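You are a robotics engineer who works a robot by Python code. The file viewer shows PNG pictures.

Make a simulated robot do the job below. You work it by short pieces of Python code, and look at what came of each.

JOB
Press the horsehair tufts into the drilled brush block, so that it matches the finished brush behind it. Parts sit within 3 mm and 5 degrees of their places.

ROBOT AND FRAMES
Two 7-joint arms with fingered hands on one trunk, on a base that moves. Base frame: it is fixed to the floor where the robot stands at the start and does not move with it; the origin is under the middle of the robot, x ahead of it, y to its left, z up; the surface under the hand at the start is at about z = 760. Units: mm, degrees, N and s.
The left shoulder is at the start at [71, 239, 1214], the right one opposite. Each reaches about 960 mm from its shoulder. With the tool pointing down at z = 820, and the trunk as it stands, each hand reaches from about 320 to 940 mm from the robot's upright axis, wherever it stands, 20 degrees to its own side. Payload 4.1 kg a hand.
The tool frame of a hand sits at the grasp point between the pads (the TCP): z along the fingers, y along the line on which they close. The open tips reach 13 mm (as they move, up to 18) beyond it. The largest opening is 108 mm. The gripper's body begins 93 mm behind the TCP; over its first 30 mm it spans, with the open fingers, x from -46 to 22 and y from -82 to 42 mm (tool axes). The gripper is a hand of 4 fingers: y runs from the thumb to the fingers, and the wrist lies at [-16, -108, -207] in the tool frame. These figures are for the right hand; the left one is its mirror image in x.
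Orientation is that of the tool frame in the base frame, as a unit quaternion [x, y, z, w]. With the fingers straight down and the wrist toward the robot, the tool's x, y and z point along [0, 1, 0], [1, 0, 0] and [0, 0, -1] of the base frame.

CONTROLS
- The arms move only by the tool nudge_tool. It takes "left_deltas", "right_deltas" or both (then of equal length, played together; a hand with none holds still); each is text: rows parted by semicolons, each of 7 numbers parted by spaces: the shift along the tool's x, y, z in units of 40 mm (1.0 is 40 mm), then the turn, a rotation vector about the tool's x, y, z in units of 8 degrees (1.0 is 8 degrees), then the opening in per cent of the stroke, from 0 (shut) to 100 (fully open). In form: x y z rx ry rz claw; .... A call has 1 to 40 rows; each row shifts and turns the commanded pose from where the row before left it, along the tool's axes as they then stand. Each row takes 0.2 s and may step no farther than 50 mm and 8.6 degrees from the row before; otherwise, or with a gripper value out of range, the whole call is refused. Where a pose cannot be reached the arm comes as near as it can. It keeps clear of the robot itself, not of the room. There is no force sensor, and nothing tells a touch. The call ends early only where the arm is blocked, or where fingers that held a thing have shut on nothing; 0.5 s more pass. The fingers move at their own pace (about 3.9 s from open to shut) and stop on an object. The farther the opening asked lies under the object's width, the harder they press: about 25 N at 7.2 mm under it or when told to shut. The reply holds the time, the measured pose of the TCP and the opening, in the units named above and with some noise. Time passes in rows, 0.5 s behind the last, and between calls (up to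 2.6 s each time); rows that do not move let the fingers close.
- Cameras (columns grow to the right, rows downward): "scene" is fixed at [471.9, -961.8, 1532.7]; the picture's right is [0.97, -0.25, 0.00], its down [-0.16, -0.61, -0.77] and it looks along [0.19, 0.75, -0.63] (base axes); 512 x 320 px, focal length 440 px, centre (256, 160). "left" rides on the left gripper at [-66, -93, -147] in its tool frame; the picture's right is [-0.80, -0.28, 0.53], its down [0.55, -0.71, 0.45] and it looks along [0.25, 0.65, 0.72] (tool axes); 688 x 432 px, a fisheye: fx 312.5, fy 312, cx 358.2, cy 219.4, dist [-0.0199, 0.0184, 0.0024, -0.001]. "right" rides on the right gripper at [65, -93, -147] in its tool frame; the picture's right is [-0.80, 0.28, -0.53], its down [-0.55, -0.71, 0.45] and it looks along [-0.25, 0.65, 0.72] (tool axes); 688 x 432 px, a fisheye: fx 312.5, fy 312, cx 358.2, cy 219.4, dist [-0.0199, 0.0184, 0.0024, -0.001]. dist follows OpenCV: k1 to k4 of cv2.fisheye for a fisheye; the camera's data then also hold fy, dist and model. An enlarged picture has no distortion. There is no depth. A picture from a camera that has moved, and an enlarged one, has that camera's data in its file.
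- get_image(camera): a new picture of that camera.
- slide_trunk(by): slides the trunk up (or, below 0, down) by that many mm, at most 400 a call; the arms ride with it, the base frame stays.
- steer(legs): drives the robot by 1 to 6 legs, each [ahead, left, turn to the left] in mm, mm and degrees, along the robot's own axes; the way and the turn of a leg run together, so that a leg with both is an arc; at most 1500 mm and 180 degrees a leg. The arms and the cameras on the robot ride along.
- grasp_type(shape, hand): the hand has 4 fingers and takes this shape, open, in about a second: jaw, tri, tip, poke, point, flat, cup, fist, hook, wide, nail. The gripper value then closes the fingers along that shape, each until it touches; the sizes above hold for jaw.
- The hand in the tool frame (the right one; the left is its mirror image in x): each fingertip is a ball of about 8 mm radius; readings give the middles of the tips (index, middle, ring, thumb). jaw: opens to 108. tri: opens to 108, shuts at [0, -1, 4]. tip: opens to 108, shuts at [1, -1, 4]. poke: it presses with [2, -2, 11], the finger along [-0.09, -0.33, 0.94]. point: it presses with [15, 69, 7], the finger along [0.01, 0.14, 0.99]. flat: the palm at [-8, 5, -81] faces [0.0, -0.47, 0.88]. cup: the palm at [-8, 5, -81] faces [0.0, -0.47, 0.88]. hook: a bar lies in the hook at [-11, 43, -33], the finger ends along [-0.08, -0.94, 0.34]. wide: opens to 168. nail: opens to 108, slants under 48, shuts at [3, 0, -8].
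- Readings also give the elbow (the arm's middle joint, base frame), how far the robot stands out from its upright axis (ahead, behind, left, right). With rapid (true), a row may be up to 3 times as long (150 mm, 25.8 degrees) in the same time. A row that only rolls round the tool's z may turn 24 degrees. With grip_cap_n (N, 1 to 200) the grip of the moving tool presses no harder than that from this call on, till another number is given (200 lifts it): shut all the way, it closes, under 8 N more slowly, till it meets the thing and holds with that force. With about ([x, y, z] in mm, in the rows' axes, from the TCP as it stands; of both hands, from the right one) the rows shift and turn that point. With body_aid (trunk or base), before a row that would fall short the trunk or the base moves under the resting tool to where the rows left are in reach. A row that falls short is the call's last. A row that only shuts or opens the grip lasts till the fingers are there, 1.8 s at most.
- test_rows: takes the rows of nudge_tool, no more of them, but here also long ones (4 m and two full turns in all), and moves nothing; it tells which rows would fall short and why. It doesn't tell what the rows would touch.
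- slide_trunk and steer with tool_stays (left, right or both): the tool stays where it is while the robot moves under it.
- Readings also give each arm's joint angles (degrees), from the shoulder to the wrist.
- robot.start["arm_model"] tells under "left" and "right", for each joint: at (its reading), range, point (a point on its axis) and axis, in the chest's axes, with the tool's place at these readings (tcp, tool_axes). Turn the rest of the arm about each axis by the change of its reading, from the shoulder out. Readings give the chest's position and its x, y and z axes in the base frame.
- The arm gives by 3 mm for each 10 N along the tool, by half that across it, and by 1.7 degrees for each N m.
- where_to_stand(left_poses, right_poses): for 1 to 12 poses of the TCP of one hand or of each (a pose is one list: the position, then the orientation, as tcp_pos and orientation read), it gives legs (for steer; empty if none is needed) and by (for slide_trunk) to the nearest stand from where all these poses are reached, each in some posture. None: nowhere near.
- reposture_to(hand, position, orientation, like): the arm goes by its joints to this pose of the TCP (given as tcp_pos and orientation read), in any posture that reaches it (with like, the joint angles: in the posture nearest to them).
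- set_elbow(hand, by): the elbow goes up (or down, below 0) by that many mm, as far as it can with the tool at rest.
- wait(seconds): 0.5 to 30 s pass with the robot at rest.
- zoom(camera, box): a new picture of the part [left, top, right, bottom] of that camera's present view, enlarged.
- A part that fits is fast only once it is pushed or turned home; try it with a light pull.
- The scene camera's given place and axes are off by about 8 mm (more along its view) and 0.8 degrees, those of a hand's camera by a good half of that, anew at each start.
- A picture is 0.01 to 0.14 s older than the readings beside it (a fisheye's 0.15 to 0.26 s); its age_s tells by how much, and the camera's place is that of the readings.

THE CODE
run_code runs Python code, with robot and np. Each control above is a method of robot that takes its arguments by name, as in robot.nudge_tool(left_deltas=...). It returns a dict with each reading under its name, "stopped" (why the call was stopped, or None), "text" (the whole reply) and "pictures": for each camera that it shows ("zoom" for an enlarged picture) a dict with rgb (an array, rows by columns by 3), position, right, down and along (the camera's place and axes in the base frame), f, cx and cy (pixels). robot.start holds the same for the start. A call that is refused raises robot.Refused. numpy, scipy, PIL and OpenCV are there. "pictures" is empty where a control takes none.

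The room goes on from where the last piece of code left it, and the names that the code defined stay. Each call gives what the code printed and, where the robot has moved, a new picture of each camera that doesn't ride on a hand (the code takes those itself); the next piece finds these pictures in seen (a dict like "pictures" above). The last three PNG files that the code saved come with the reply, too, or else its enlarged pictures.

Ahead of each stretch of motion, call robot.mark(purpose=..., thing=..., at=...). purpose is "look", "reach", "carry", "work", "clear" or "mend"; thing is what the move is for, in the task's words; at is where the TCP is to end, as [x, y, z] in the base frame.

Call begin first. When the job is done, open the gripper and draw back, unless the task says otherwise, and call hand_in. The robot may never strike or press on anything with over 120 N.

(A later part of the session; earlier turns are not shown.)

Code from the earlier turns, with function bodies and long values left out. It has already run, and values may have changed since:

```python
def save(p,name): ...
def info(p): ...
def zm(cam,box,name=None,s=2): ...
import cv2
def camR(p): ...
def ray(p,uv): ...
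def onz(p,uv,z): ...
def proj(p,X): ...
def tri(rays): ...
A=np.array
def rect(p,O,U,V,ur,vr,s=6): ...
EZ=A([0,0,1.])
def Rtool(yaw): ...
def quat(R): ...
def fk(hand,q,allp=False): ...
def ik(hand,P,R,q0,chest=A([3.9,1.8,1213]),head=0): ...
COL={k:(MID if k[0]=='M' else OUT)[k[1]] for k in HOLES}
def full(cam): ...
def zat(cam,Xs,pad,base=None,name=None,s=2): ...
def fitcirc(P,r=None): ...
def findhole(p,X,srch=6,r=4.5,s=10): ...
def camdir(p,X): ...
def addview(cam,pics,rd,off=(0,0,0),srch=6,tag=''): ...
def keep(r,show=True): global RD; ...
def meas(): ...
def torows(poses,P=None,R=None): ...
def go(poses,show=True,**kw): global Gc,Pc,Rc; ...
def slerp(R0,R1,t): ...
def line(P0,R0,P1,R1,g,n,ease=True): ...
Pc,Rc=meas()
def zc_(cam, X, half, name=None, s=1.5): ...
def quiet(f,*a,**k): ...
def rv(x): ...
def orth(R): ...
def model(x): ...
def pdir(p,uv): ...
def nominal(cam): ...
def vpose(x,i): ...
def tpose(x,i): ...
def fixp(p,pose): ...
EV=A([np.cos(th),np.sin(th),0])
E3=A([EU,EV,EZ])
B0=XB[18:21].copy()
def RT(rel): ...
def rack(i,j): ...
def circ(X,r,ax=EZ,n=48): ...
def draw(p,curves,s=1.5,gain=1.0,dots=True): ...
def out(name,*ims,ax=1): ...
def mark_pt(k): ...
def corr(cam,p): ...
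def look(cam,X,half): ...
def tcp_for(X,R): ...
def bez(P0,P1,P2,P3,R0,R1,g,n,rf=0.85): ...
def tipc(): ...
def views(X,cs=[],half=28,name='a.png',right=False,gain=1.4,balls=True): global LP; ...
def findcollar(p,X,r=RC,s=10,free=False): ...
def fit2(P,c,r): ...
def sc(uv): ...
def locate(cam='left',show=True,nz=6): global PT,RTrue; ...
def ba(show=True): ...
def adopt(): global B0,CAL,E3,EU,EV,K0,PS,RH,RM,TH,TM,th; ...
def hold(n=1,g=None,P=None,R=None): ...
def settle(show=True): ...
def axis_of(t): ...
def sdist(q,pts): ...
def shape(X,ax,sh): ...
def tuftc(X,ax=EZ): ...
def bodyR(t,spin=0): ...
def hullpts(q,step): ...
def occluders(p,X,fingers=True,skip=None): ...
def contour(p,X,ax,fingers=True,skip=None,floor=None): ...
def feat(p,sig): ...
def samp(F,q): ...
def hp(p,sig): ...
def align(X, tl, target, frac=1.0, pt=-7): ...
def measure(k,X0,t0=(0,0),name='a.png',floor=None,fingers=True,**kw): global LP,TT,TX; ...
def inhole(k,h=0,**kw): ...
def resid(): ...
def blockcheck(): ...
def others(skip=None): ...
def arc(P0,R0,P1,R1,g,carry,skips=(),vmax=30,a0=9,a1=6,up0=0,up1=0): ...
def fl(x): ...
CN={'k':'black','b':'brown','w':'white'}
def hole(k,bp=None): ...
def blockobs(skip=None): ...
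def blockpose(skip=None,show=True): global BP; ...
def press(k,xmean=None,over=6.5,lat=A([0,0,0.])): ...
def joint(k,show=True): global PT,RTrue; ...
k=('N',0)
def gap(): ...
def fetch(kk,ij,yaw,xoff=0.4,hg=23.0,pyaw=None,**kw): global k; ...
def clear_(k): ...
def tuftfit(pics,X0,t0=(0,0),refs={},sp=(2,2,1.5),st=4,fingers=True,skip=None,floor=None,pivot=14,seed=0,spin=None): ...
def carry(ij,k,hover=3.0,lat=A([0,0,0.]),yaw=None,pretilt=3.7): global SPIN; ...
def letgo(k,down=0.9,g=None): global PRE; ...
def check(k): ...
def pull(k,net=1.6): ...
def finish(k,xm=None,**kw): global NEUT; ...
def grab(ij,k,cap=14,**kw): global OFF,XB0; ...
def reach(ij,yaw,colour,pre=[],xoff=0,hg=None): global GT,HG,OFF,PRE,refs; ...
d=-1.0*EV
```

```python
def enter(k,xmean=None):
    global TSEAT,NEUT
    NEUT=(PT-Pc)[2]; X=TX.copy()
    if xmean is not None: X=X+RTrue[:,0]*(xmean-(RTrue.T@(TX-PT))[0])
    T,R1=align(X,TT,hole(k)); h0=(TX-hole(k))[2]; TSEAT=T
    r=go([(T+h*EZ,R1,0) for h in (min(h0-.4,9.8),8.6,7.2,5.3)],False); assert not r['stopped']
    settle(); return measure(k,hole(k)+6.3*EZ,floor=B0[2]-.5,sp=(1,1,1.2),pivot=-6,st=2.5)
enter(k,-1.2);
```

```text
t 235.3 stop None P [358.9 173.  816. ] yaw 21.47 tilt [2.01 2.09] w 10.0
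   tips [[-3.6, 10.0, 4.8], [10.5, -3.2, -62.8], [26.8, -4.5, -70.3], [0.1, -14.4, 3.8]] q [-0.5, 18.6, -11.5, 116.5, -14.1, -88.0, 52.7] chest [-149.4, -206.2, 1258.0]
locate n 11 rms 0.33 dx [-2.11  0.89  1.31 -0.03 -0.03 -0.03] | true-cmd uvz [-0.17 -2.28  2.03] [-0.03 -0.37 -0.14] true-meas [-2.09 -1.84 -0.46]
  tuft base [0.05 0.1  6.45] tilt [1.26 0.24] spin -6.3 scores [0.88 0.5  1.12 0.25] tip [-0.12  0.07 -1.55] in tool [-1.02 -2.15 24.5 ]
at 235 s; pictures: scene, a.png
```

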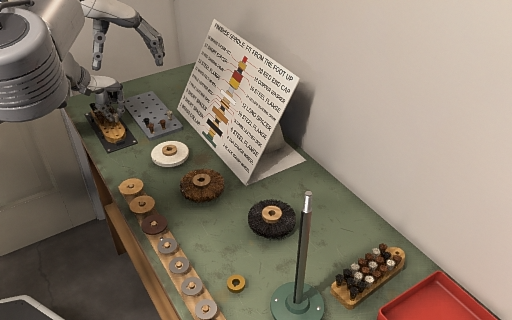

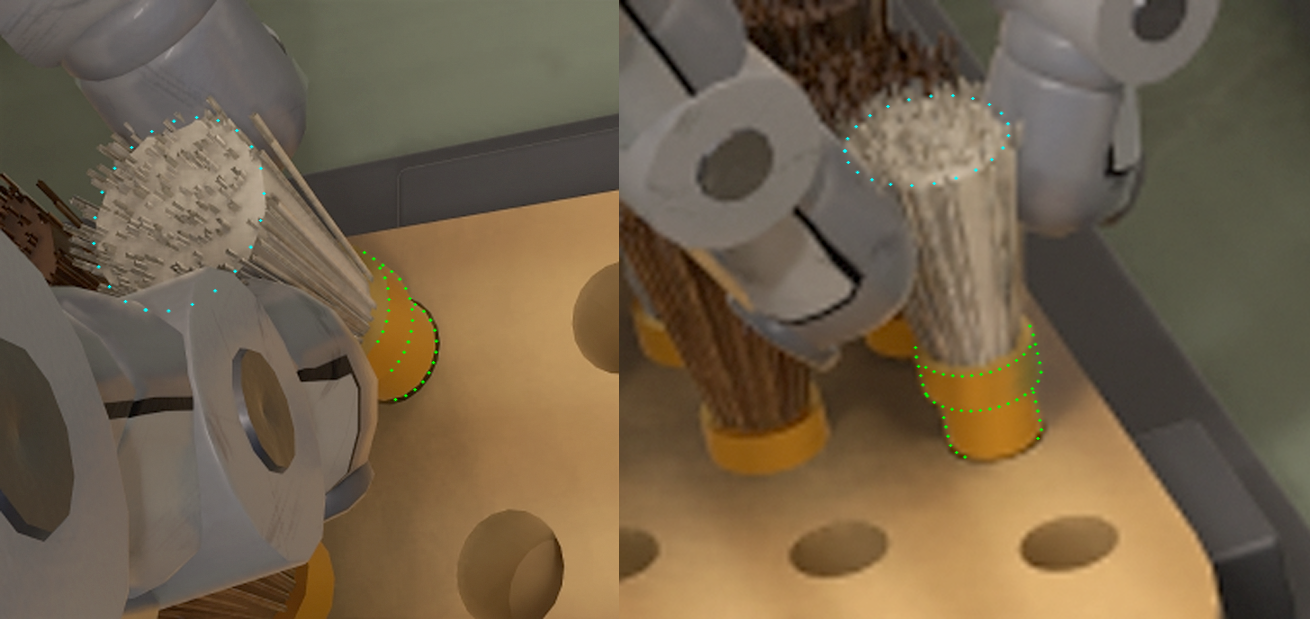

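```python
def home(k,over=6.6):
    tip=E3@(TX-8*axis_of(TT)-hole(k)); assert np.hypot(*tip[:2])<0.8 and tip[2]<-0.9, 'not in the mouth'
    d=-0.7*(np.tan(np.radians(TT))*26)@E3[:2]; lat=A([-.35,-.25,0])@E3; over+=max(0,0.9-NEUT)
    robot.mark(purpose='work',thing=CN[COL[k]]+' horsehair tuft',at=fl(TSEAT+PT-Pc))
    r=go([(TSEAT+h*EZ+d+lat*np.clip((4-h)/8,0,1),Rc,0) for h in (3.5,0.7,-2.2,-4.8,-over)],False); assert not r['stopped']
    settle(); X,t=inhole(k,0.5); h=(X-hole(k))[2]
    assert h<0.5 and np.hypot(*t)<3 and (PT-Pc)[2]<7.5, 'not seated'
    check(k)
home(k)
fetch(('N',5),(5,2),-22,xoff=0.6)
```

```text
t 237.3 stop None P [358.6 173.5 806.3] yaw 21.63 tilt [2.26 2.1 ] w 10.3
   tips [[-3.6, 10.0, 4.8], [10.5, -3.2, -62.8], [26.8, -4.5, -70.3], [0.1, -14.4, 3.8]] q [-0.9, 18.4, -11.6, 115.2, -14.5, -86.3, 53.1] chest [-151.3, -207.7, 1258.4]
locate n 10 rms 0.34 dx [-0.33  0.32  0.55 -0.05 -0.09  0.05] | true-cmd uvz [ 0.18 -1.72  5.83] [ 0.16 -0.37 -0.17] true-meas [-1.92 -1.47  1.1 ]
  tuft base [-0.06  0.12 -0.27] tilt [0.89 0.97] spin -6.8 scores [0.66 0.47 1.12 0.14] tip [-0.18 -0.02 -8.26] in tool [-1.18 -2.45 23.06]
  block at tuft [-0.12 -0.08 -0.02] rot [ 0.   -0.11 -0.03] sd z 0.09 rms 0.38 cam dx [-1.    1.64  0.65 -0.09 -0.02  0.02] true-cmd [-0.02 -1.69 -0.37]
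  tuft base [-0.14 -0.07 -0.14] tilt [0.49 0.57] spin -6.8 scores [0.71 0.47 1.1  0.17] tip [-0.21 -0.15 -8.14] in tool [-1.46 -2.57 24.15]
  PULL: tuft rose -0.14, block there rose -0.02
  stretch 1.23
  open 22.7 37.0
  block pose [-0.45 -0.04 -0.31] n 5 rms 0.18
locate n 8 rms 1.79 dx [-0.7   1.02 -0.04 -0.01 -0.06  0.03] | true-cmd uvz [ 0.44 -1.59  0.12] [-0.2  -0.25 -0.05] true-meas [-2.02 -0.63  0.94]
  grasp error (tool xyz) [-0.29  0.05  0.33]
  base in tool before grip [ 0.83 -1.   26.47]
  grip 9.4 25.5
t 248.6 stop None P [322.6 159.8 821.7] yaw -22.41 tilt [ 3.46 -0.71] w 9.3
   tips [[-2.4, 12.4, 3.7], [9.1, -3.5, -62.3], [27.0, -4.8, -69.9], [-0.5, -13.1, 2.9]] q [-10.5, 34.0, -8.5, 126.9, 19.9, -67.9, 19.9] chest [-150.0, -205.5, 1258.5]
locate n 6 rms 0.31 dx [-1.62  0.86 -0.77  0.01 -0.05  0.06] | true-cmd uvz [-0.84 -1.15  1.19] [-0.15 -0.4  -0.12] true-meas [-2.41 -0.63 -0.25]
  tuft base [ 0.98  1.02 11.5 ] tilt [-1.01 -0.38] spin -7.6 scores [0.72 0.53 1.08 0.31] tip [1.12 1.07 3.5 ] in tool [-0.13 -0.84 25.44]
at 249 s; pictures: scene, b.png, a.png
```

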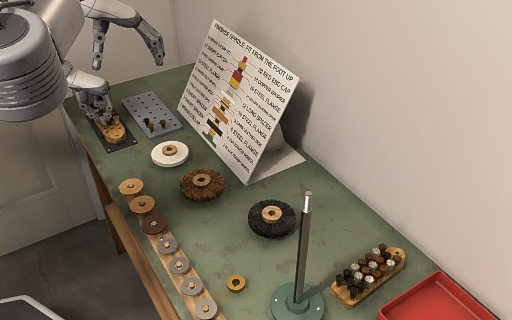

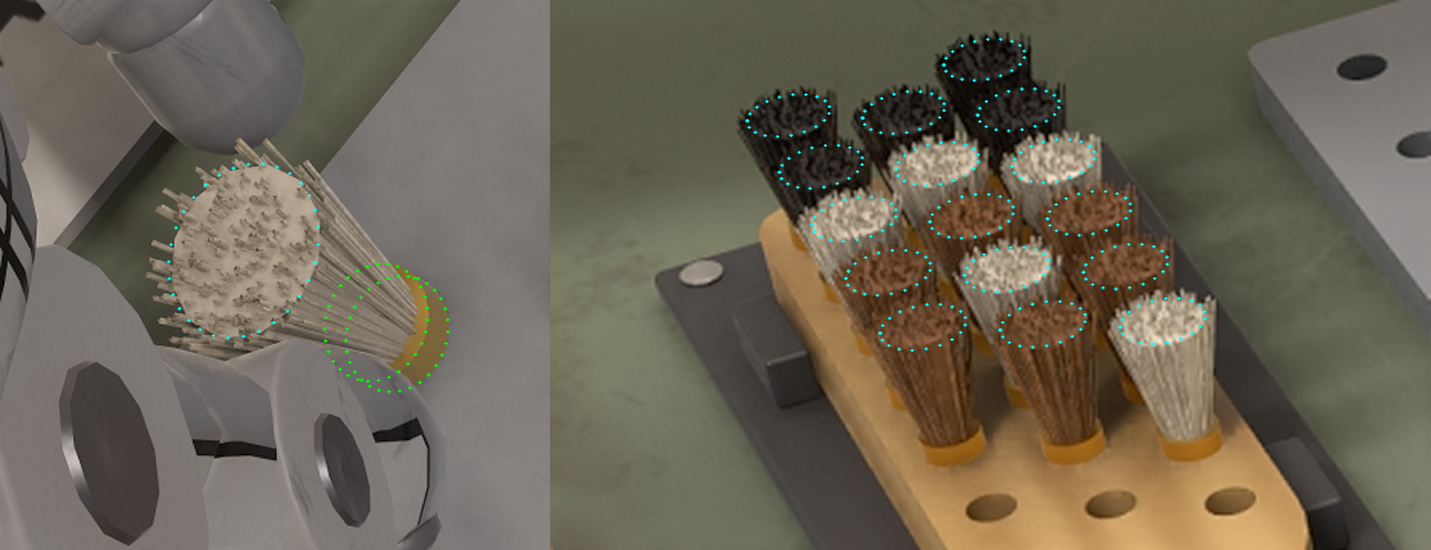

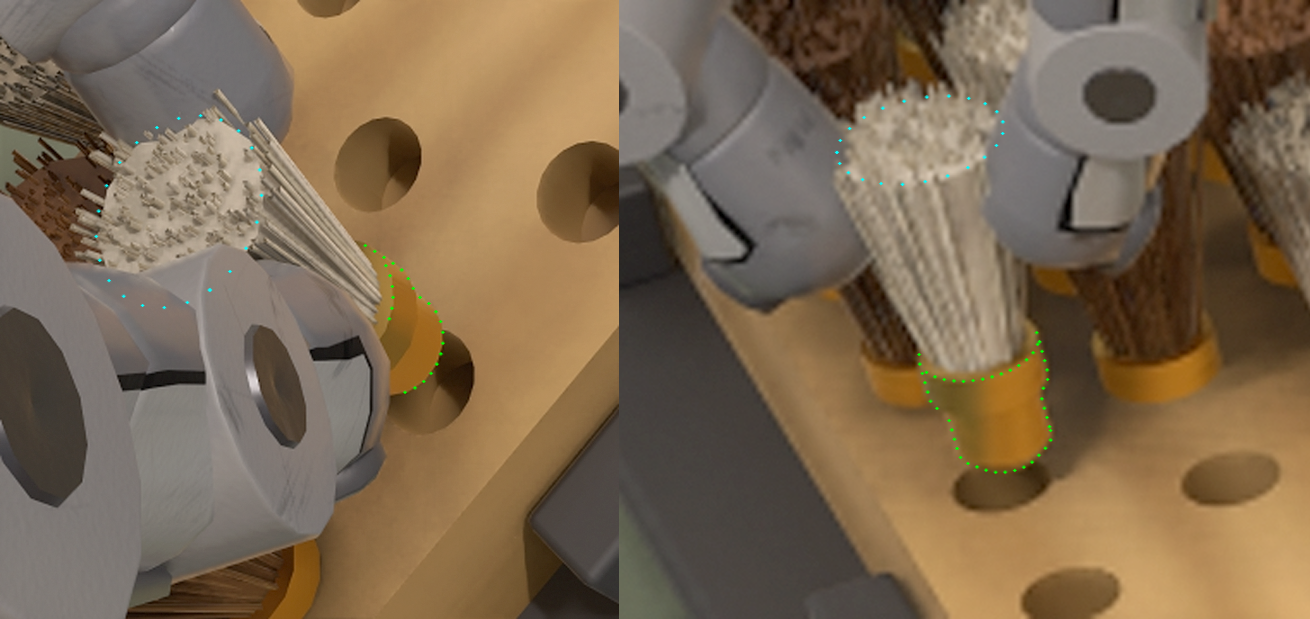

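```python
robot.mark(purpose='work',thing='white horsehair tuft',at=fl(PT-11*EZ))
enter(k); home(k)
fetch(('M',5),(5,0),3,xoff=1.7,hg=24.0); clear_(k)
```

```text
t 250.4 stop None P [320.6 160.2 815.5] yaw -22.44 tilt [2.85 0.45] w 9.3
   tips [[-2.4, 12.4, 3.7], [9.1, -3.5, -62.3], [27.0, -4.8, -69.9], [-0.5, -13.1, 2.9]] q [-10.3, 33.7, -9.4, 126.4, 18.5, -68.5, 19.9] chest [-150.2, -205.7, 1258.5]
locate n 4 rms 0.11 dx [-0.74  1.33 -0.59 -0.    0.01  0.03] | true-cmd uvz [-0.47 -1.44  1.62] [-0.21 -0.06 -0.13] true-meas [-1.59  0.02  0.18]
  tuft base [ 0.21 -0.02  6.27] tilt [ 0.85 -0.68] spin -7.2 scores [0.7  0.54 1.1  0.42] tip [ 0.09  0.07 -1.73] in tool [-0.01 -0.55 24.91]
t 252.4 stop None P [321.3 160.8 808.3] yaw -22.53 tilt [3.03 0.61] w 9.0
   tips [[-2.4, 12.4, 3.7], [9.1, -3.5, -62.3], [27.0, -4.8, -69.9], [0.2, -12.5, 3.1]] q [-10.5, 33.3, -9.6, 125.1, 18.1, -66.9, 19.4] chest [-151.2, -206.8, 1258.3]
locate n 3 rms 0.15 dx [-0.7   0.5  -0.46 -0.01  0.01  0.01] | true-cmd uvz [-0.09 -1.08  5.99] [ 0.06 -0.06 -0.21] true-meas [-1.47 -0.51 -0.14]
  tuft base [ 0.    0.1  -0.28] tilt [0.44 0.47] spin -7.1 scores [0.62 0.51 1.03 0.4 ] tip [-0.06  0.04 -8.28] in tool [-0.15 -0.77 23.92]
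  block at tuft [-0.02 -0.4   0.52] rot [-0.17 -0.21  0.11] sd z 0.39 rms 0.34 cam dx [-1.31  1.07 -0.95 -0.02  0.04 -0.03] true-cmd [-0.36 -1.97  0.47]
  tuft base [-0.05 -0.32  0.2 ] tilt [0.06 0.69] spin -6.5 scores [0.69 0.52 1.03 0.35] tip [-0.05 -0.42 -7.79] in tool [-0.14 -0.22 25.53]
  PULL: tuft rose 0.20, block there rose 0.52
  stretch 0.72
  open 22.1 38.1
  block pose [-0.69 -0.42 -0.26] n 4 rms 0.52
locate n 5 rms 0.21 dx [-0.38  0.74  0.38 -0.    0.02  0.04] | true-cmd uvz [ 0.45 -2.2   0.35] [-0.41 -0.21 -0.34] true-meas [-1.44 -0.32  0.08]
  grasp error (tool xyz) [-0.28 -0.49  0.1 ]
  base in tool before grip [ 1.87 -0.32 27.7 ]
  grip 10.7 24.5
t 262.8 stop None P [342.1 154.2 822.3] yaw 2.50 tilt [3.36 1.01] w 9.8
   tips [[-0.9, 10.8, 3.7], [8.8, -3.0, -62.4], [27.0, -4.3, -71.1], [0.5, -12.6, 3.2]] q [-5.4, 23.1, -11.8, 123.5, -3.2, -80.0, 39.5] chest [-149.5, -206.1, 1258.4]
locate n 7 rms 0.42 dx [-1.09  1.67  0.61 -0.05 -0.   -0.02] | true-cmd uvz [-0.51 -1.92  1.08] [-0.19 -0.21 -0.29] true-meas [-1.7  -0.68  0.22]
  tuft base [-0.23  0.13 10.86] tilt [ 0.01 -1.96] spin 0.2 scores [0.71 0.53 1.19 0.5 ] tip [-0.23  0.41  2.87] in tool [ 2.23 -0.58 27.16]
   index rel. tuft [ 2.57 10.88 23.76] nearest neighbour axis 15.1
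   thumb rel. tuft [  2.28 -12.57  23.63] nearest neighbour axis 14.1
at 263 s; pictures: scene, b.png, a.png
```

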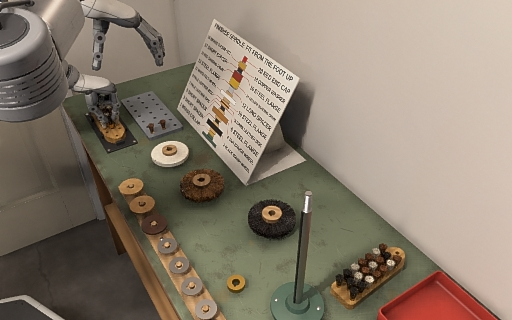

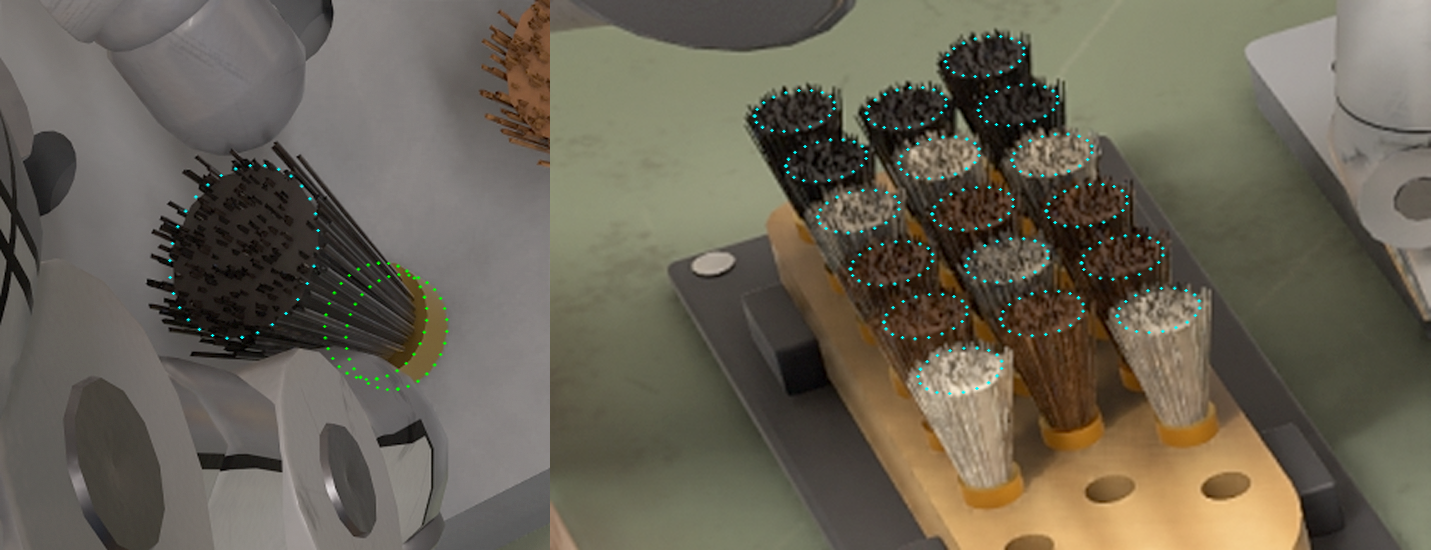

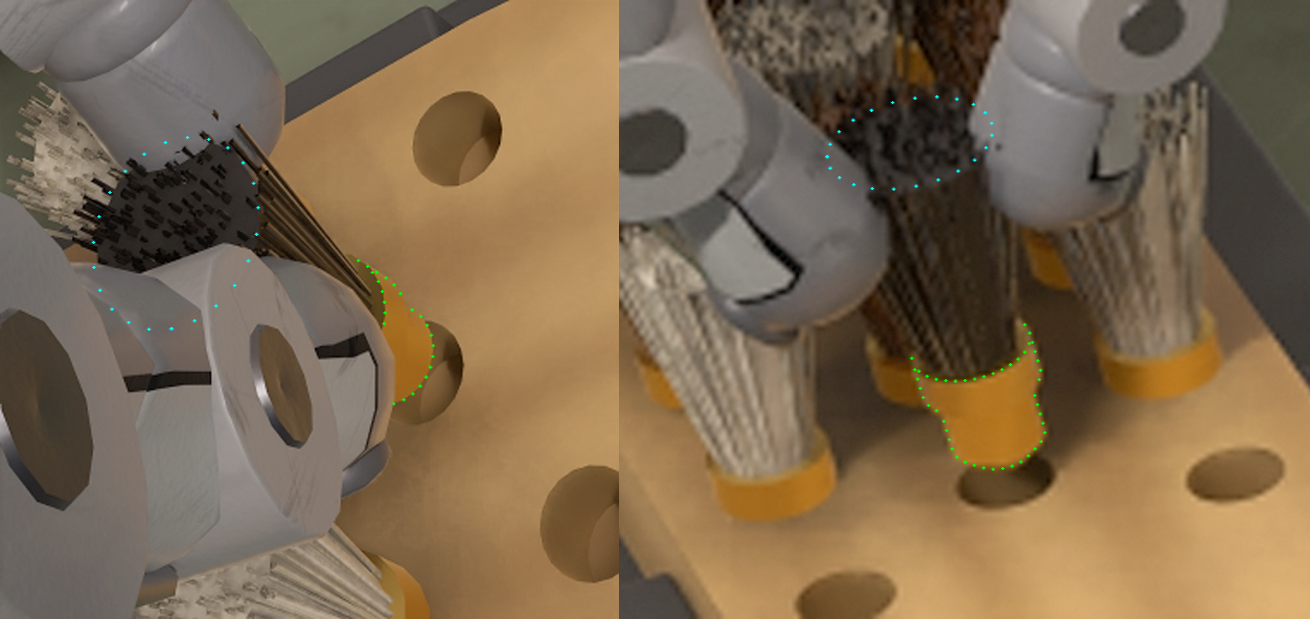

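```python
robot.mark(purpose='work',thing='black horsehair tuft',at=fl(PT-11*EZ))
enter(k); home(k)
fetch(('F',6),(6,0),24,xoff=0.5)
```

```text
t 264.6 stop None P [343.1 153.4 817.6] yaw 2.40 tilt [1.38 0.57] w 9.8
   tips [[-0.9, 10.8, 3.7], [8.8, -3.0, -62.4], [27.0, -4.3, -71.1], [0.5, -12.6, 3.2]] q [-4.3, 23.3, -11.5, 122.5, -1.4, -81.8, 39.2] chest [-149.8, -206.6, 1258.5]
locate n 7 rms 0.81 dx [-2.16  1.15 -0.   -0.02 -0.09  0.07] | true-cmd uvz [ 0.15 -2.22  2.78] [-0.29 -0.19 -0.25] true-meas [-1.88 -0.89  1.08]
  tuft base [-0.04  0.21  6.55] tilt [0.61 0.32] spin 0.7 scores [0.79 0.46 1.09 0.49] tip [-0.12  0.17 -1.45] in tool [ 2.89  0.   27.62]
t 266.6 stop None P [343.2 153.5 809.1] yaw 2.40 tilt [1.63 0.54] w 11.0
   tips [[-0.9, 10.8, 3.7], [8.8, -3.0, -62.4], [27.0, -4.3, -71.1], [0.5, -12.6, 3.2]] q [-4.8, 23.0, -11.7, 121.5, -2.0, -80.0, 39.2] chest [-152.1, -207.0, 1260.2]
locate n 7 rms 0.88 dx [-1.49 -1.51  0.89 -0.07 -0.04 -0.05] | true-cmd uvz [ 0.53 -2.25  6.63] [ 0.   -0.21 -0.32] true-meas [-1.98 -1.39  1.53]
  tuft base [-0.06  0.11 -0.25] tilt [ 0.7  -0.64] spin 0.8 scores [0.5  0.41 1.08 0.43] tip [-0.16  0.2  -8.25] in tool [ 2.76  0.16 26.38]
  block at tuft [ 0.01 -0.23  1.37] rot [ 0.59 -0.62  0.1 ] sd z 0.09 rms 0.67 cam dx [-1.64  0.43 -0.47 -0.07 -0.13  0.01] true-cmd [ 0.04 -2.43  0.64]
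  tuft base [ 0.01 -0.23  1.43] tilt [-0.18 -1.03] spin 0.6 scores [0.56 0.47 1.04 0.4 ] tip [ 0.03 -0.09 -6.57] in tool [ 2.21  0.1  26.93]
  PULL: tuft rose 1.43, block there rose 1.37
  stretch 0.44
  open 14.7 28.7
  block pose [-0.21 -0.69 -0.07] n 3 rms 0.66
locate n 4 rms 0.28 dx [-0.73  0.57 -0.51 -0.01  0.04 -0.02] | true-cmd uvz [ 0.35 -1.76  0.06] [-0.01 -0.29 -0.29] true-meas [-2.19 -0.81 -0.52]
  grasp error (tool xyz) [-0.23  0.04  0.39]
  base in tool before grip [ 0.65 -0.98 26.41]
  grip 10.6 25.1
t 277.0 stop None P [363.5 150.2 820.6] yaw 23.52 tilt [2.52 2.51] w 11.1
   tips [[-3.1, 10.7, 4.2], [8.0, -0.9, -63.4], [28.7, -3.9, -71.3], [0.4, -15.0, 1.7]] q [1.2, 15.9, -13.4, 116.1, -18.1, -90.5, 54.6] chest [-150.2, -207.6, 1258.7]
locate n 10 rms 1.05 dx [-1.    0.01 -0.59  0.04 -0.06  0.07] | true-cmd uvz [ 0.13 -1.83  0.44] [-0.09  0.03 -0.06] true-meas [-1.49 -0.57  0.04]
  tuft base [ 1.96  0.57 10.38] tilt [ 0.02 -0.63] spin -2.4 scores [0.87 0.42 1.11 0.37] tip [1.96 0.66 2.38] in tool [-0.69 -1.43 25.71]
at 277 s; pictures: scene, b.png, a.png
```

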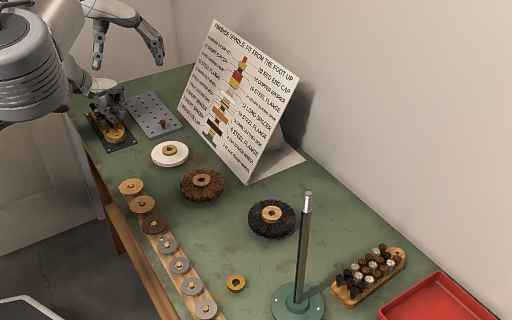

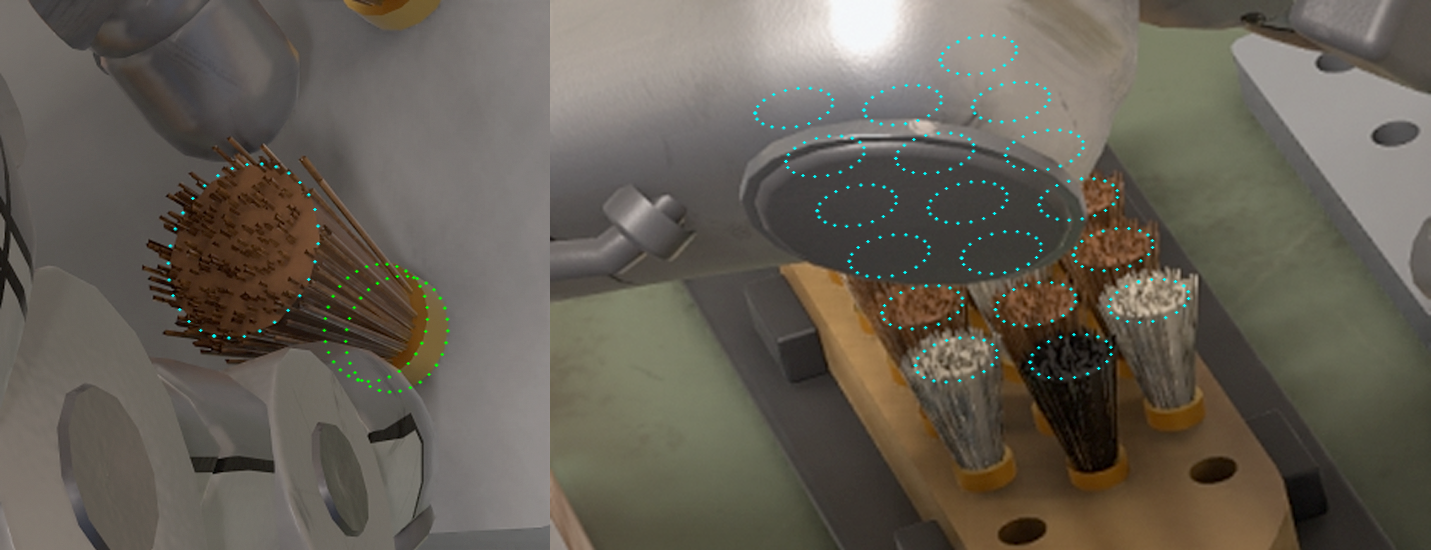

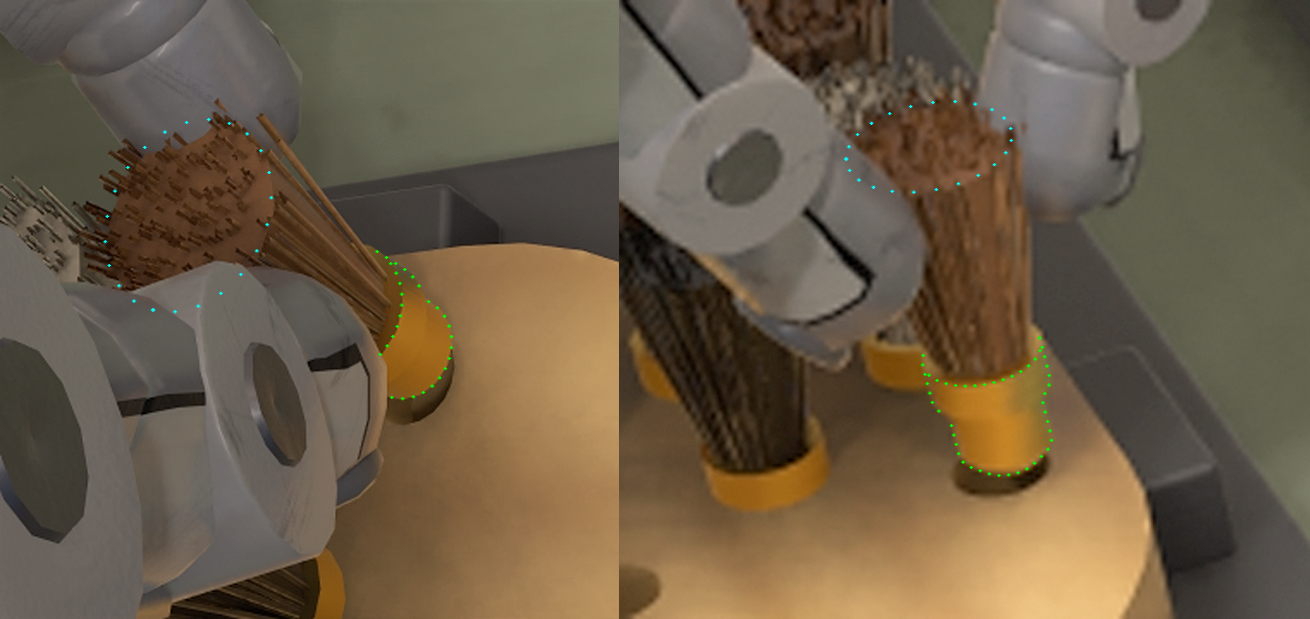

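```python
robot.mark(purpose='work',thing='brown horsehair tuft',at=fl(PT-10.5*EZ))
enter(k,-0.35); home(k)
fetch(('N',6),(6,1),-22,xoff=0.7)
```

```text
t 278.8 stop None P [362.6 152.1 815.6] yaw 23.63 tilt [1.92 2.03] w 11.2
   tips [[-3.1, 10.7, 4.2], [8.0, -0.9, -63.4], [28.7, -3.9, -71.3], [0.1, -12.9, 2.2]] q [1.2, 15.9, -13.0, 115.6, -17.4, -90.4, 54.3] chest [-150.4, -207.8, 1258.7]
locate n 10 rms 0.71 dx [-0.29  0.41 -0.27  0.1  -0.13  0.19] | true-cmd uvz [-0.2  -1.93  1.46] [-0.21 -0.11 -0.07] true-meas [-1.4  -0.52  0.98]
  tuft base [-0.07 -0.    6.62] tilt [ 0.27 -0.01] spin -2.8 scores [0.98 0.5  1.12 0.43] tip [-0.11  0.   -1.38] in tool [-0.59 -1.36 25.42]
t 280.8 stop None P [362.3 151.3 808.5] yaw 23.63 tilt [2.12 2.19] w 12.0
   tips [[-3.1, 10.7, 4.2], [8.0, -0.9, -63.4], [28.7, -3.9, -71.3], [0.1, -12.9, 2.2]] q [0.7, 15.7, -13.2, 114.5, -17.9, -88.7, 54.8] chest [-150.8, -206.4, 1258.1]
locate n 10 rms 0.56 dx [ 0.03 -0.57  0.23  0.03 -0.09  0.04] | true-cmd uvz [ 0.45 -1.77  5.98] [ 0.05 -0.09 -0.09] true-meas [-1.86 -0.09  0.24]
  tuft base [-0.04  0.03 -0.04] tilt [ 0.9  -0.04] spin -2.2 scores [0.67 0.53 1.   0.39] tip [-0.16  0.04 -8.04] in tool [-0.43 -1.23 24.24]
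  block at tuft [-0.52 -0.03 -0.13] rot [ 0.08 -0.1   0.08] sd z 0.54 rms 0.38 cam dx [ 0.28  0.53  0.59 -0.01 -0.14 -0.04] true-cmd [ 0.03 -1.91  0.06]
  tuft base [-0.46  0.03  0.07] tilt [ 0.54 -0.18] spin -2.3 scores [0.72 0.53 1.01 0.37] tip [-0.54  0.06 -7.93] in tool [-0.51 -1.03 25.79]
  PULL: tuft rose 0.07, block there rose -0.13
  stretch 0.38
Traceback (most recent call last):
  File "code71", line 3, in <module>
    enter(k,-0.35); home(k)
                    ~~~~^^^
  File "code68", line 9, in home
    check(k)
    ~~~~~^^^
  File "code55", line 5, in check
    assert a-b<0.4 and (b>0.2 or ten>0.7), 'pull unclear'
           ^^^^^^^^^^^^^^^^^^^^^^^^^^^^^^
AssertionError: pull unclear
at 282 s; pictures: scene, a.png
```

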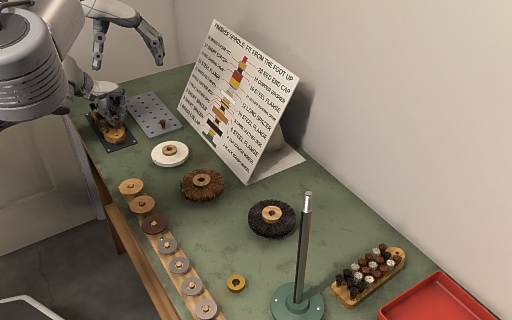

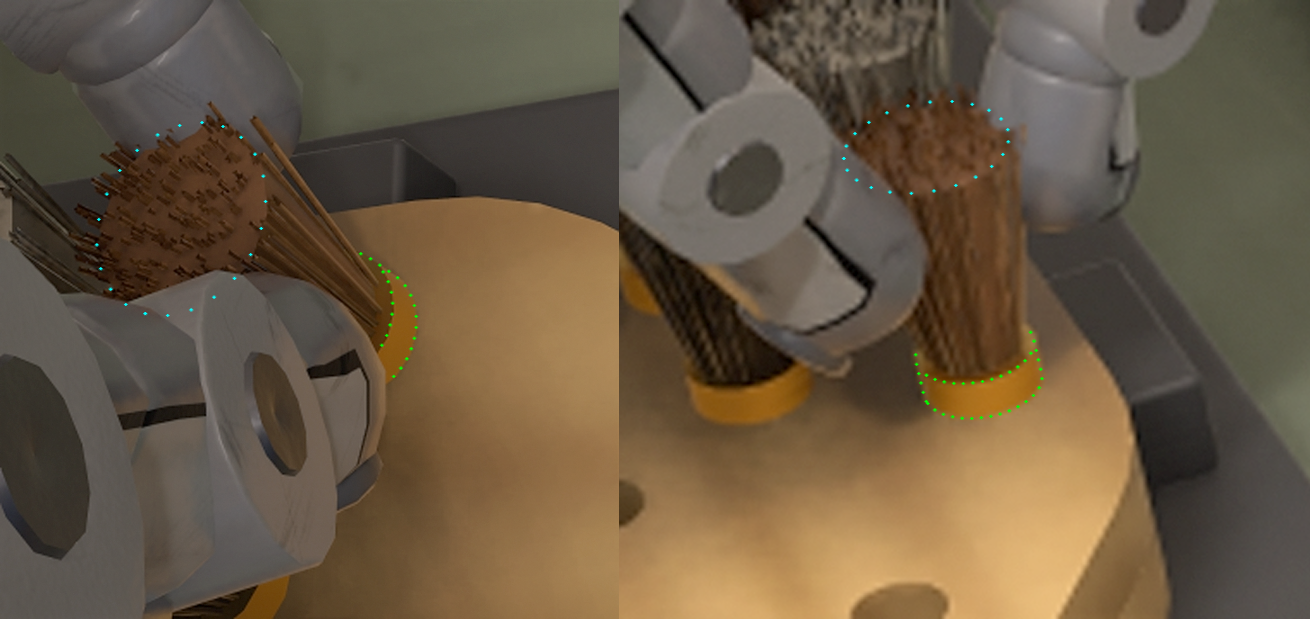

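```python
pa=look('scene',hole(k)+4*EZ-10*EV,26)
go([(Pc+1.1*EZ,Rc,0)],False); settle()
pb=look('scene',hole(k)+4*EZ-10*EV,26)
def imshift(pa,pb,X,h=(30,16)):
    q=proj(pa,X)[0].astype(int); a=pa['rgb'][q[1]-h[1]:q[1]+h[1],q[0]-h[0]:q[0]+h[0]]; b=pb['rgb'][q[1]-h[1]-12:q[1]+h[1]+12,q[0]-h[0]-12:q[0]+h[0]+12]
    a,b=[cv2.resize(np.ascontiguousarray(i),None,fx=4,fy=4,interpolation=cv2.INTER_CUBIC) for i in (a,b)]
    m=cv2.matchTemplate(b,a,cv2.TM_CCOEFF_NORMED); _,v,_,l=cv2.minMaxLoc(m)
    return (A(l)/4-12)*((X-pa['position'])@pa['along'])/pa['f'],round(v,2)
for kk,dz in ((k,1),(('M',5),1),(('N',6),0)): print(kk,imshift(pa,pb,hole(kk)+dz*EZ))
dB=joint(k); measure(k,hole(k)+dB,floor=B0[2]+dB[2],sp=(.3,.3,1),pivot=0,st=2);
```

```text
t 283.4 stop None P [362.4 152.  810.3] yaw 23.63 tilt [1.82 2.07] w 11.3
   tips [[-3.1, 10.7, 4.2], [8.0, -0.9, -63.4], [28.7, -3.9, -71.3], [0.1, -12.9, 2.2]] q [0.8, 15.7, -13.0, 115.1, -17.7, -89.5, 54.4] chest [-149.1, -206.9, 1257.7]
locate n 10 rms 1.88 dx [-0.48 -0.89 -0.28  0.12 -0.2   0.15] | true-cmd uvz [ 0.05 -2.16 -0.39] [-0.05 -0.01  0.04] true-meas [-1.63 -0.79  0.74]
('F', 6) (array([-0.41, -1.  ]), 0.99)
('M', 5) (array([-0.36, -0.81]), 0.99)
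('N', 6) (array([-0.27, -0.72]), 0.99)
  block at tuft [-0.71 -0.04  0.73] rot [ 0.22 -0.61  0.14] sd z 0.55 rms 0.67 cam dx [-0.65  0.23  0.68 -0.11 -0.07 -0.05] true-cmd [-0.44 -2.1   0.08]
  tuft base [-0.58  0.05  1.23] tilt [-0.11 -0.7 ] spin -2.5 scores [0.76 0.53 1.   0.41] tip [-0.56  0.15 -6.76] in tool [-0.91 -0.99 25.75]
at 283 s; pictures: scene, a.png
```

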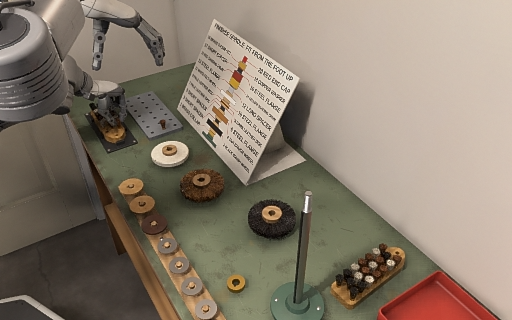

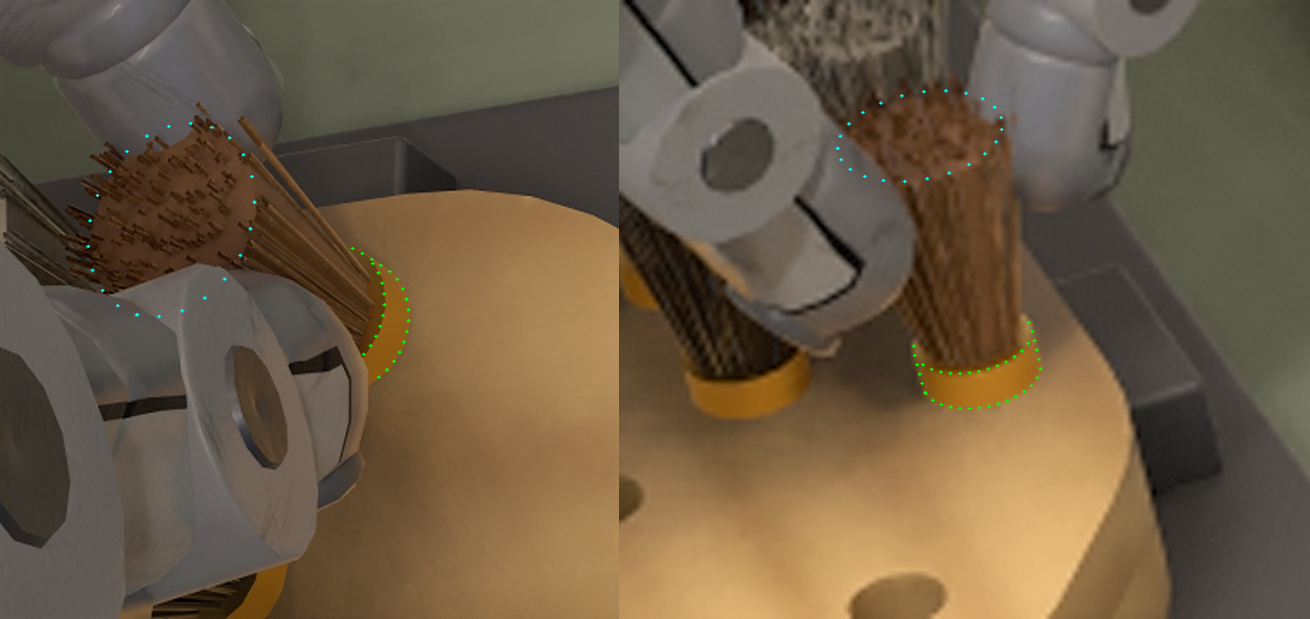

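```python
letgo(k,1.6)
fetch(('N',6),(6,1),-22,xoff=0.7)
```

```text
open 22.4 37.5
  block pose [-0.12 -0.76 -0.09] n 2 rms 0.18
locate n 5 rms 0.25 dx [-1.41 -0.31 -0.53 -0.01 -0.01  0.03] | true-cmd uvz [ 0.65 -1.93 -0.38] [-0.12 -0.39 -0.03] true-meas [-1.61  0.38  0.84]
  grasp error (tool xyz) [-0.62 -0.19  0.83]
  base in tool before grip [ 1.3  -0.83 25.96]
  grip 11.1 24.7
t 293.1 stop None P [327.2 138.8 820.9] yaw -22.33 tilt [ 3.22 -0.61] w 10.7
   tips [[-1.0, 12.2, 3.4], [9.2, -1.9, -63.8], [26.8, -4.2, -71.1], [0.0, -11.9, 3.2]] q [-8.9, 31.9, -10.9, 127.1, 16.9, -70.1, 21.1] chest [-150.3, -206.3, 1258.7]
locate n 1 rms 0.03 dx [-1.27  1.51 -0.62  0.01  0.01  0.01] | true-cmd uvz [-0.3  -2.21  0.57] [-0.59 -0.08 -0.16] true-meas [-1.51 -0.69 -0.59]
  tuft base [ 0.58 -0.02 11.62] tilt [-0.23 -0.35] spin -0.8 scores [0.62 0.34 1.02 0.41] tip [0.61 0.03 3.62] in tool [ 1.14 -0.73 24.17]
at 293 s; pictures: scene, b.png, a.png
```

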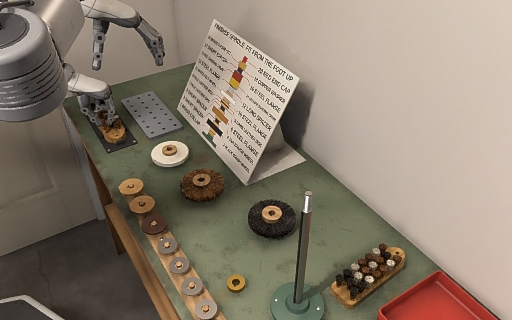

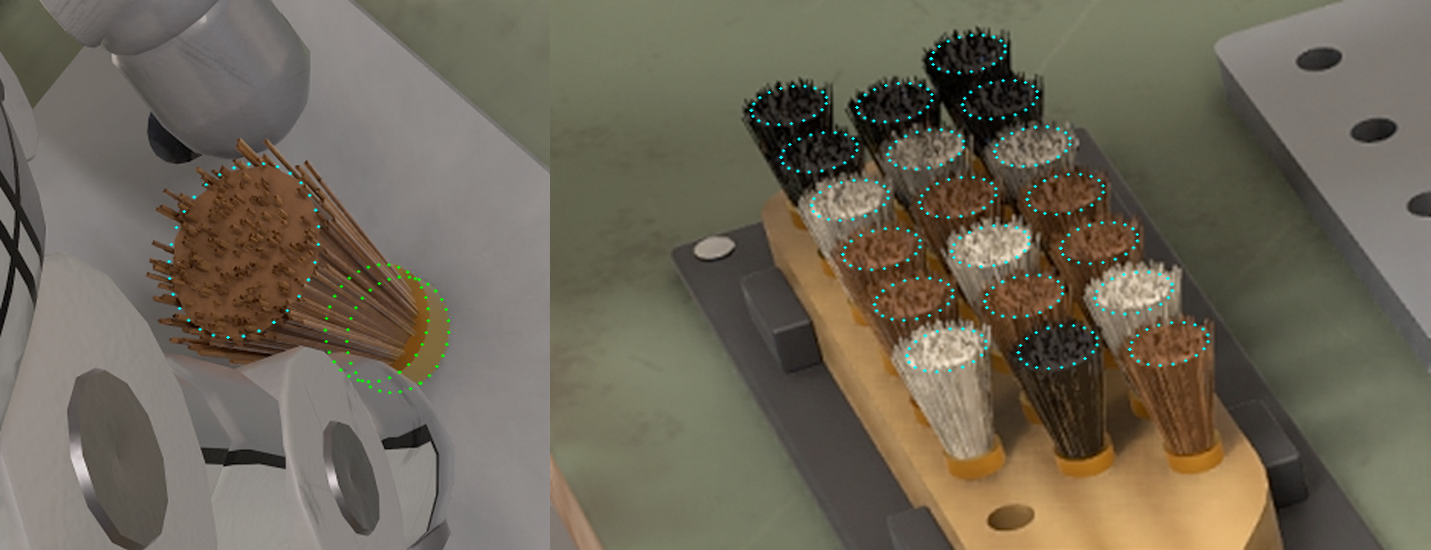

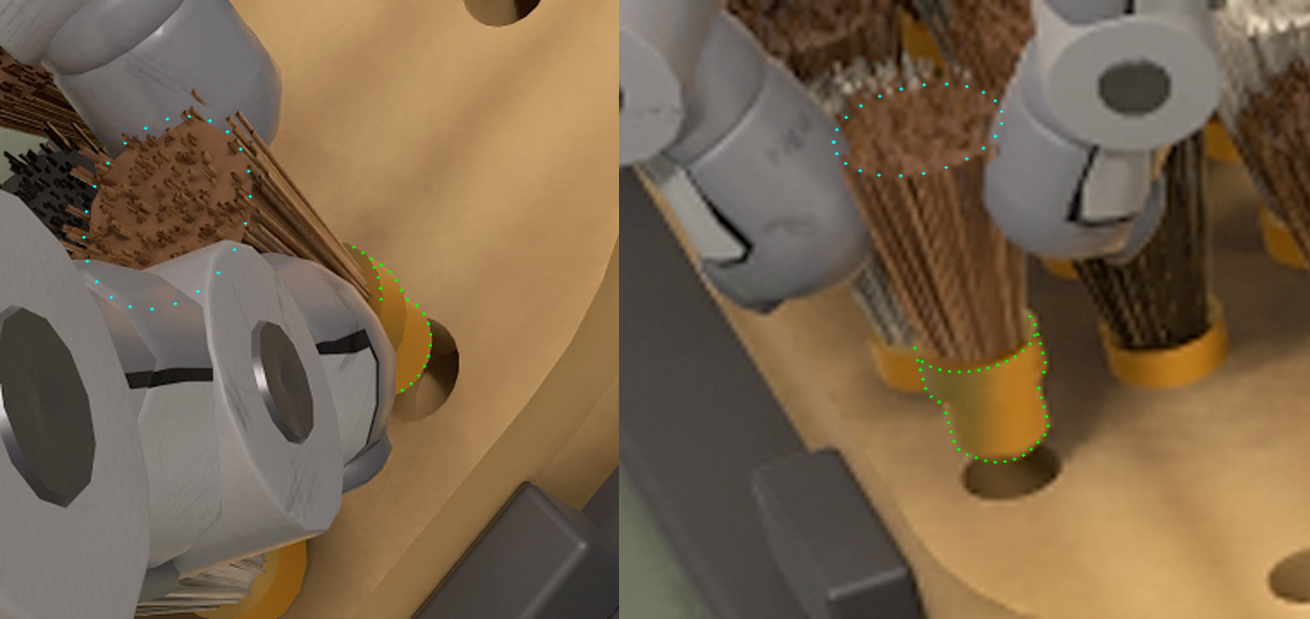

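```python
views(hole(k)+4*EZ,[(circ(hole(k),4.5,n=36),(255,255,0))],half=16,balls=False)
```

```text
at 293 s; pictures: a.png
```

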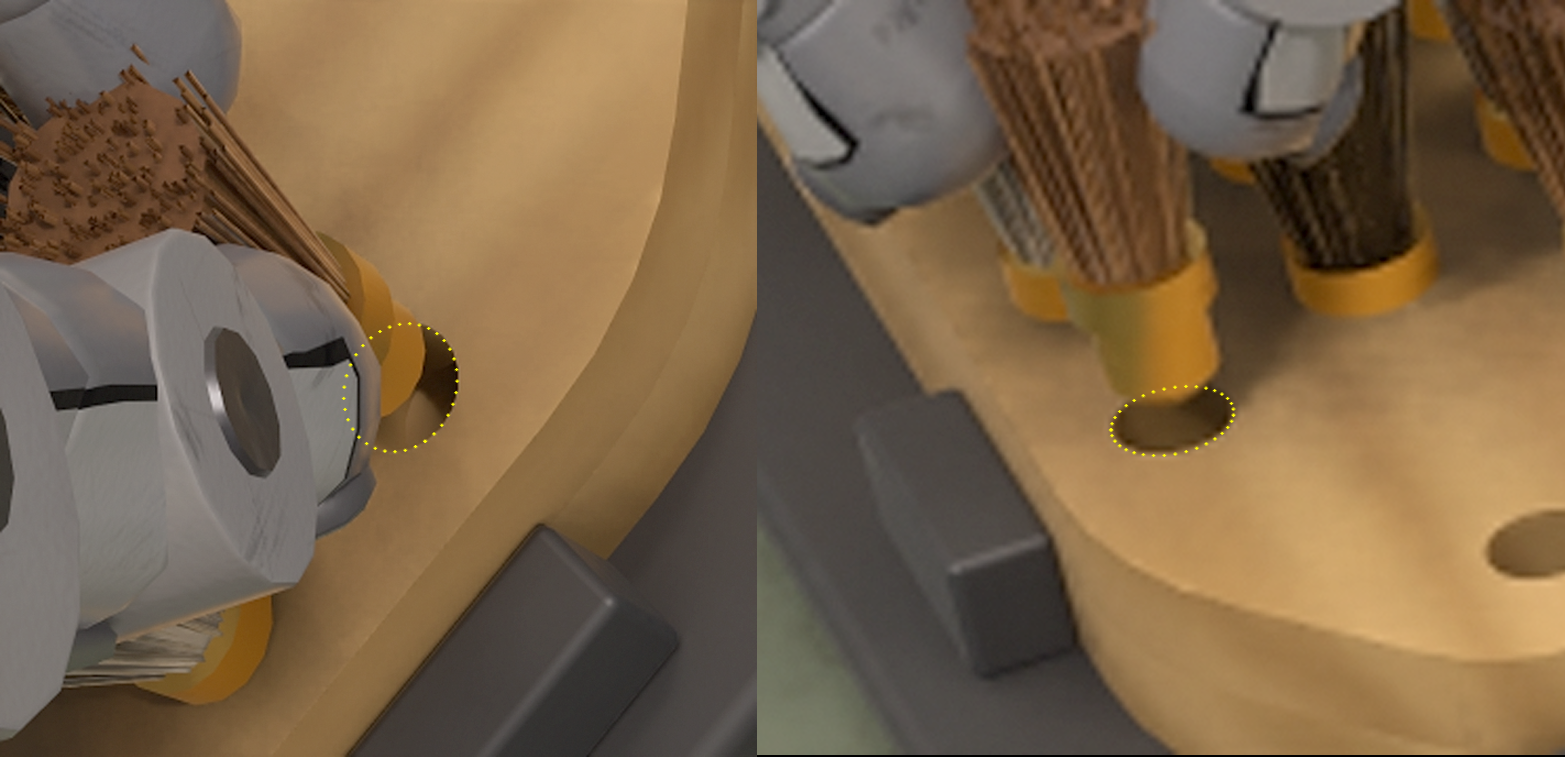

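```python
def check(k):
    global pa,pb
    pa=look('scene',hole(k)+4*EZ+12*EV,28)
    up=(PT-Pc)[2]+2.0; d=-0.5*(np.tan(np.radians(TT))*23)@E3[:2] if np.hypot(*TT)>1.2 else np.zeros(3)
    go([(Pc+d+up*.45*EZ,Rc,0),(Pc+d+up*EZ,Rc,0)],False); settle()
    pb=look('scene',hole(k)+4*EZ+12*EV,28)
    for kk,dz in ((k,1),(('M',5),1),(('F',6),1),(('H',0),0)): print(kk,imshift(pa,pb,hole(kk)+dz*EZ))
    out('b.png',draw(pa,[],1.6,1.2),draw(pb,[],1.6,1.2))
robot.mark(purpose='work',thing='brown horsehair tuft',at=fl(PT-11.5*EZ))
enter(k); home(k)
```

```text
t 294.9 stop None P [328.6 139.4 815.3] yaw -22.33 tilt [ 3.22 -0.61] w 10.8
   tips [[-1.0, 12.2, 3.4], [9.2, -1.9, -63.8], [26.8, -4.2, -71.1], [0.0, -11.9, 3.2]] q [-9.1, 31.7, -11.0, 126.3, 16.6, -69.1, 20.8] chest [-150.5, -206.5, 1258.7]
locate n 1 rms 0.02 dx [-0.7   0.95 -0.35  0.01  0.01  0.01] | true-cmd uvz [-0.17 -2.44  1.25] [-0.14 -0.37 -0.13] true-meas [-1.71 -2.27 -0.63]
  tuft base [0.25 0.39 6.1 ] tilt [-0.53 -0.87] spin -1.2 scores [0.62 0.28 0.78 0.34] tip [ 0.32  0.52 -1.9 ] in tool [ 1.31 -0.33 24.08]
t 296.9 stop None P [328.1 140.2 806.8] yaw -22.34 tilt [ 3.55 -0.47] w 11.9
   tips [[-1.0, 12.2, 3.4], [9.2, -1.9, -63.8], [26.8, -4.2, -71.1], [0.0, -11.9, 3.2]] q [-9.3, 31.2, -11.4, 125.1, 16.0, -67.6, 20.4] chest [-151.4, -206.4, 1258.8]
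locate n 1 rms 0.02 dx [-1.    0.45 -0.68  0.    0.01  0.  ] | true-cmd uvz [ 0.63 -1.38  4.64] [ 0.07 -0.46 -0.19] true-meas [-0.18 -0.95 -0.97]
  tuft base [ 0.18  0.31 -0.12] tilt [ 1.41 -0.33] spin -2.7 scores [0.23 0.19 0.79 0.34] tip [-0.01  0.35 -8.12] in tool [ 1.49 -1.6  21.38]
t 298.4 stop None P [326.6 140.5 807.9] yaw -22.41 tilt [ 3.3  -0.54] w 12.4
   tips [[-1.0, 12.2, 3.4], [9.2, -1.9, -63.8], [26.8, -4.2, -71.1], [0.3, -14.7, 2.9]] q [-9.3, 31.4, -11.3, 125.5, 16.3, -68.2, 20.5] chest [-150.2, -205.0, 1257.8]
locate n 1 rms 0.03 dx [-1.47  1.47 -0.81  0.01  0.02  0.01] | true-cmd uvz [ 0.49 -0.96 -1.22] [-0.19 -0.38 -0.17] true-meas [ 0.13  0.88 -1.29]
('N', 6) (array([-0.58, -0.09]), 0.98)
('M', 5) (array([-0.18, -1.22]), 0.88)
('F', 6) (array([-0.5 ,  0.05]), 0.99)
('H', 0) (array([-0.58,  0.04]), 1.0)
at 298 s; pictures: scene, a.png, b.png
```

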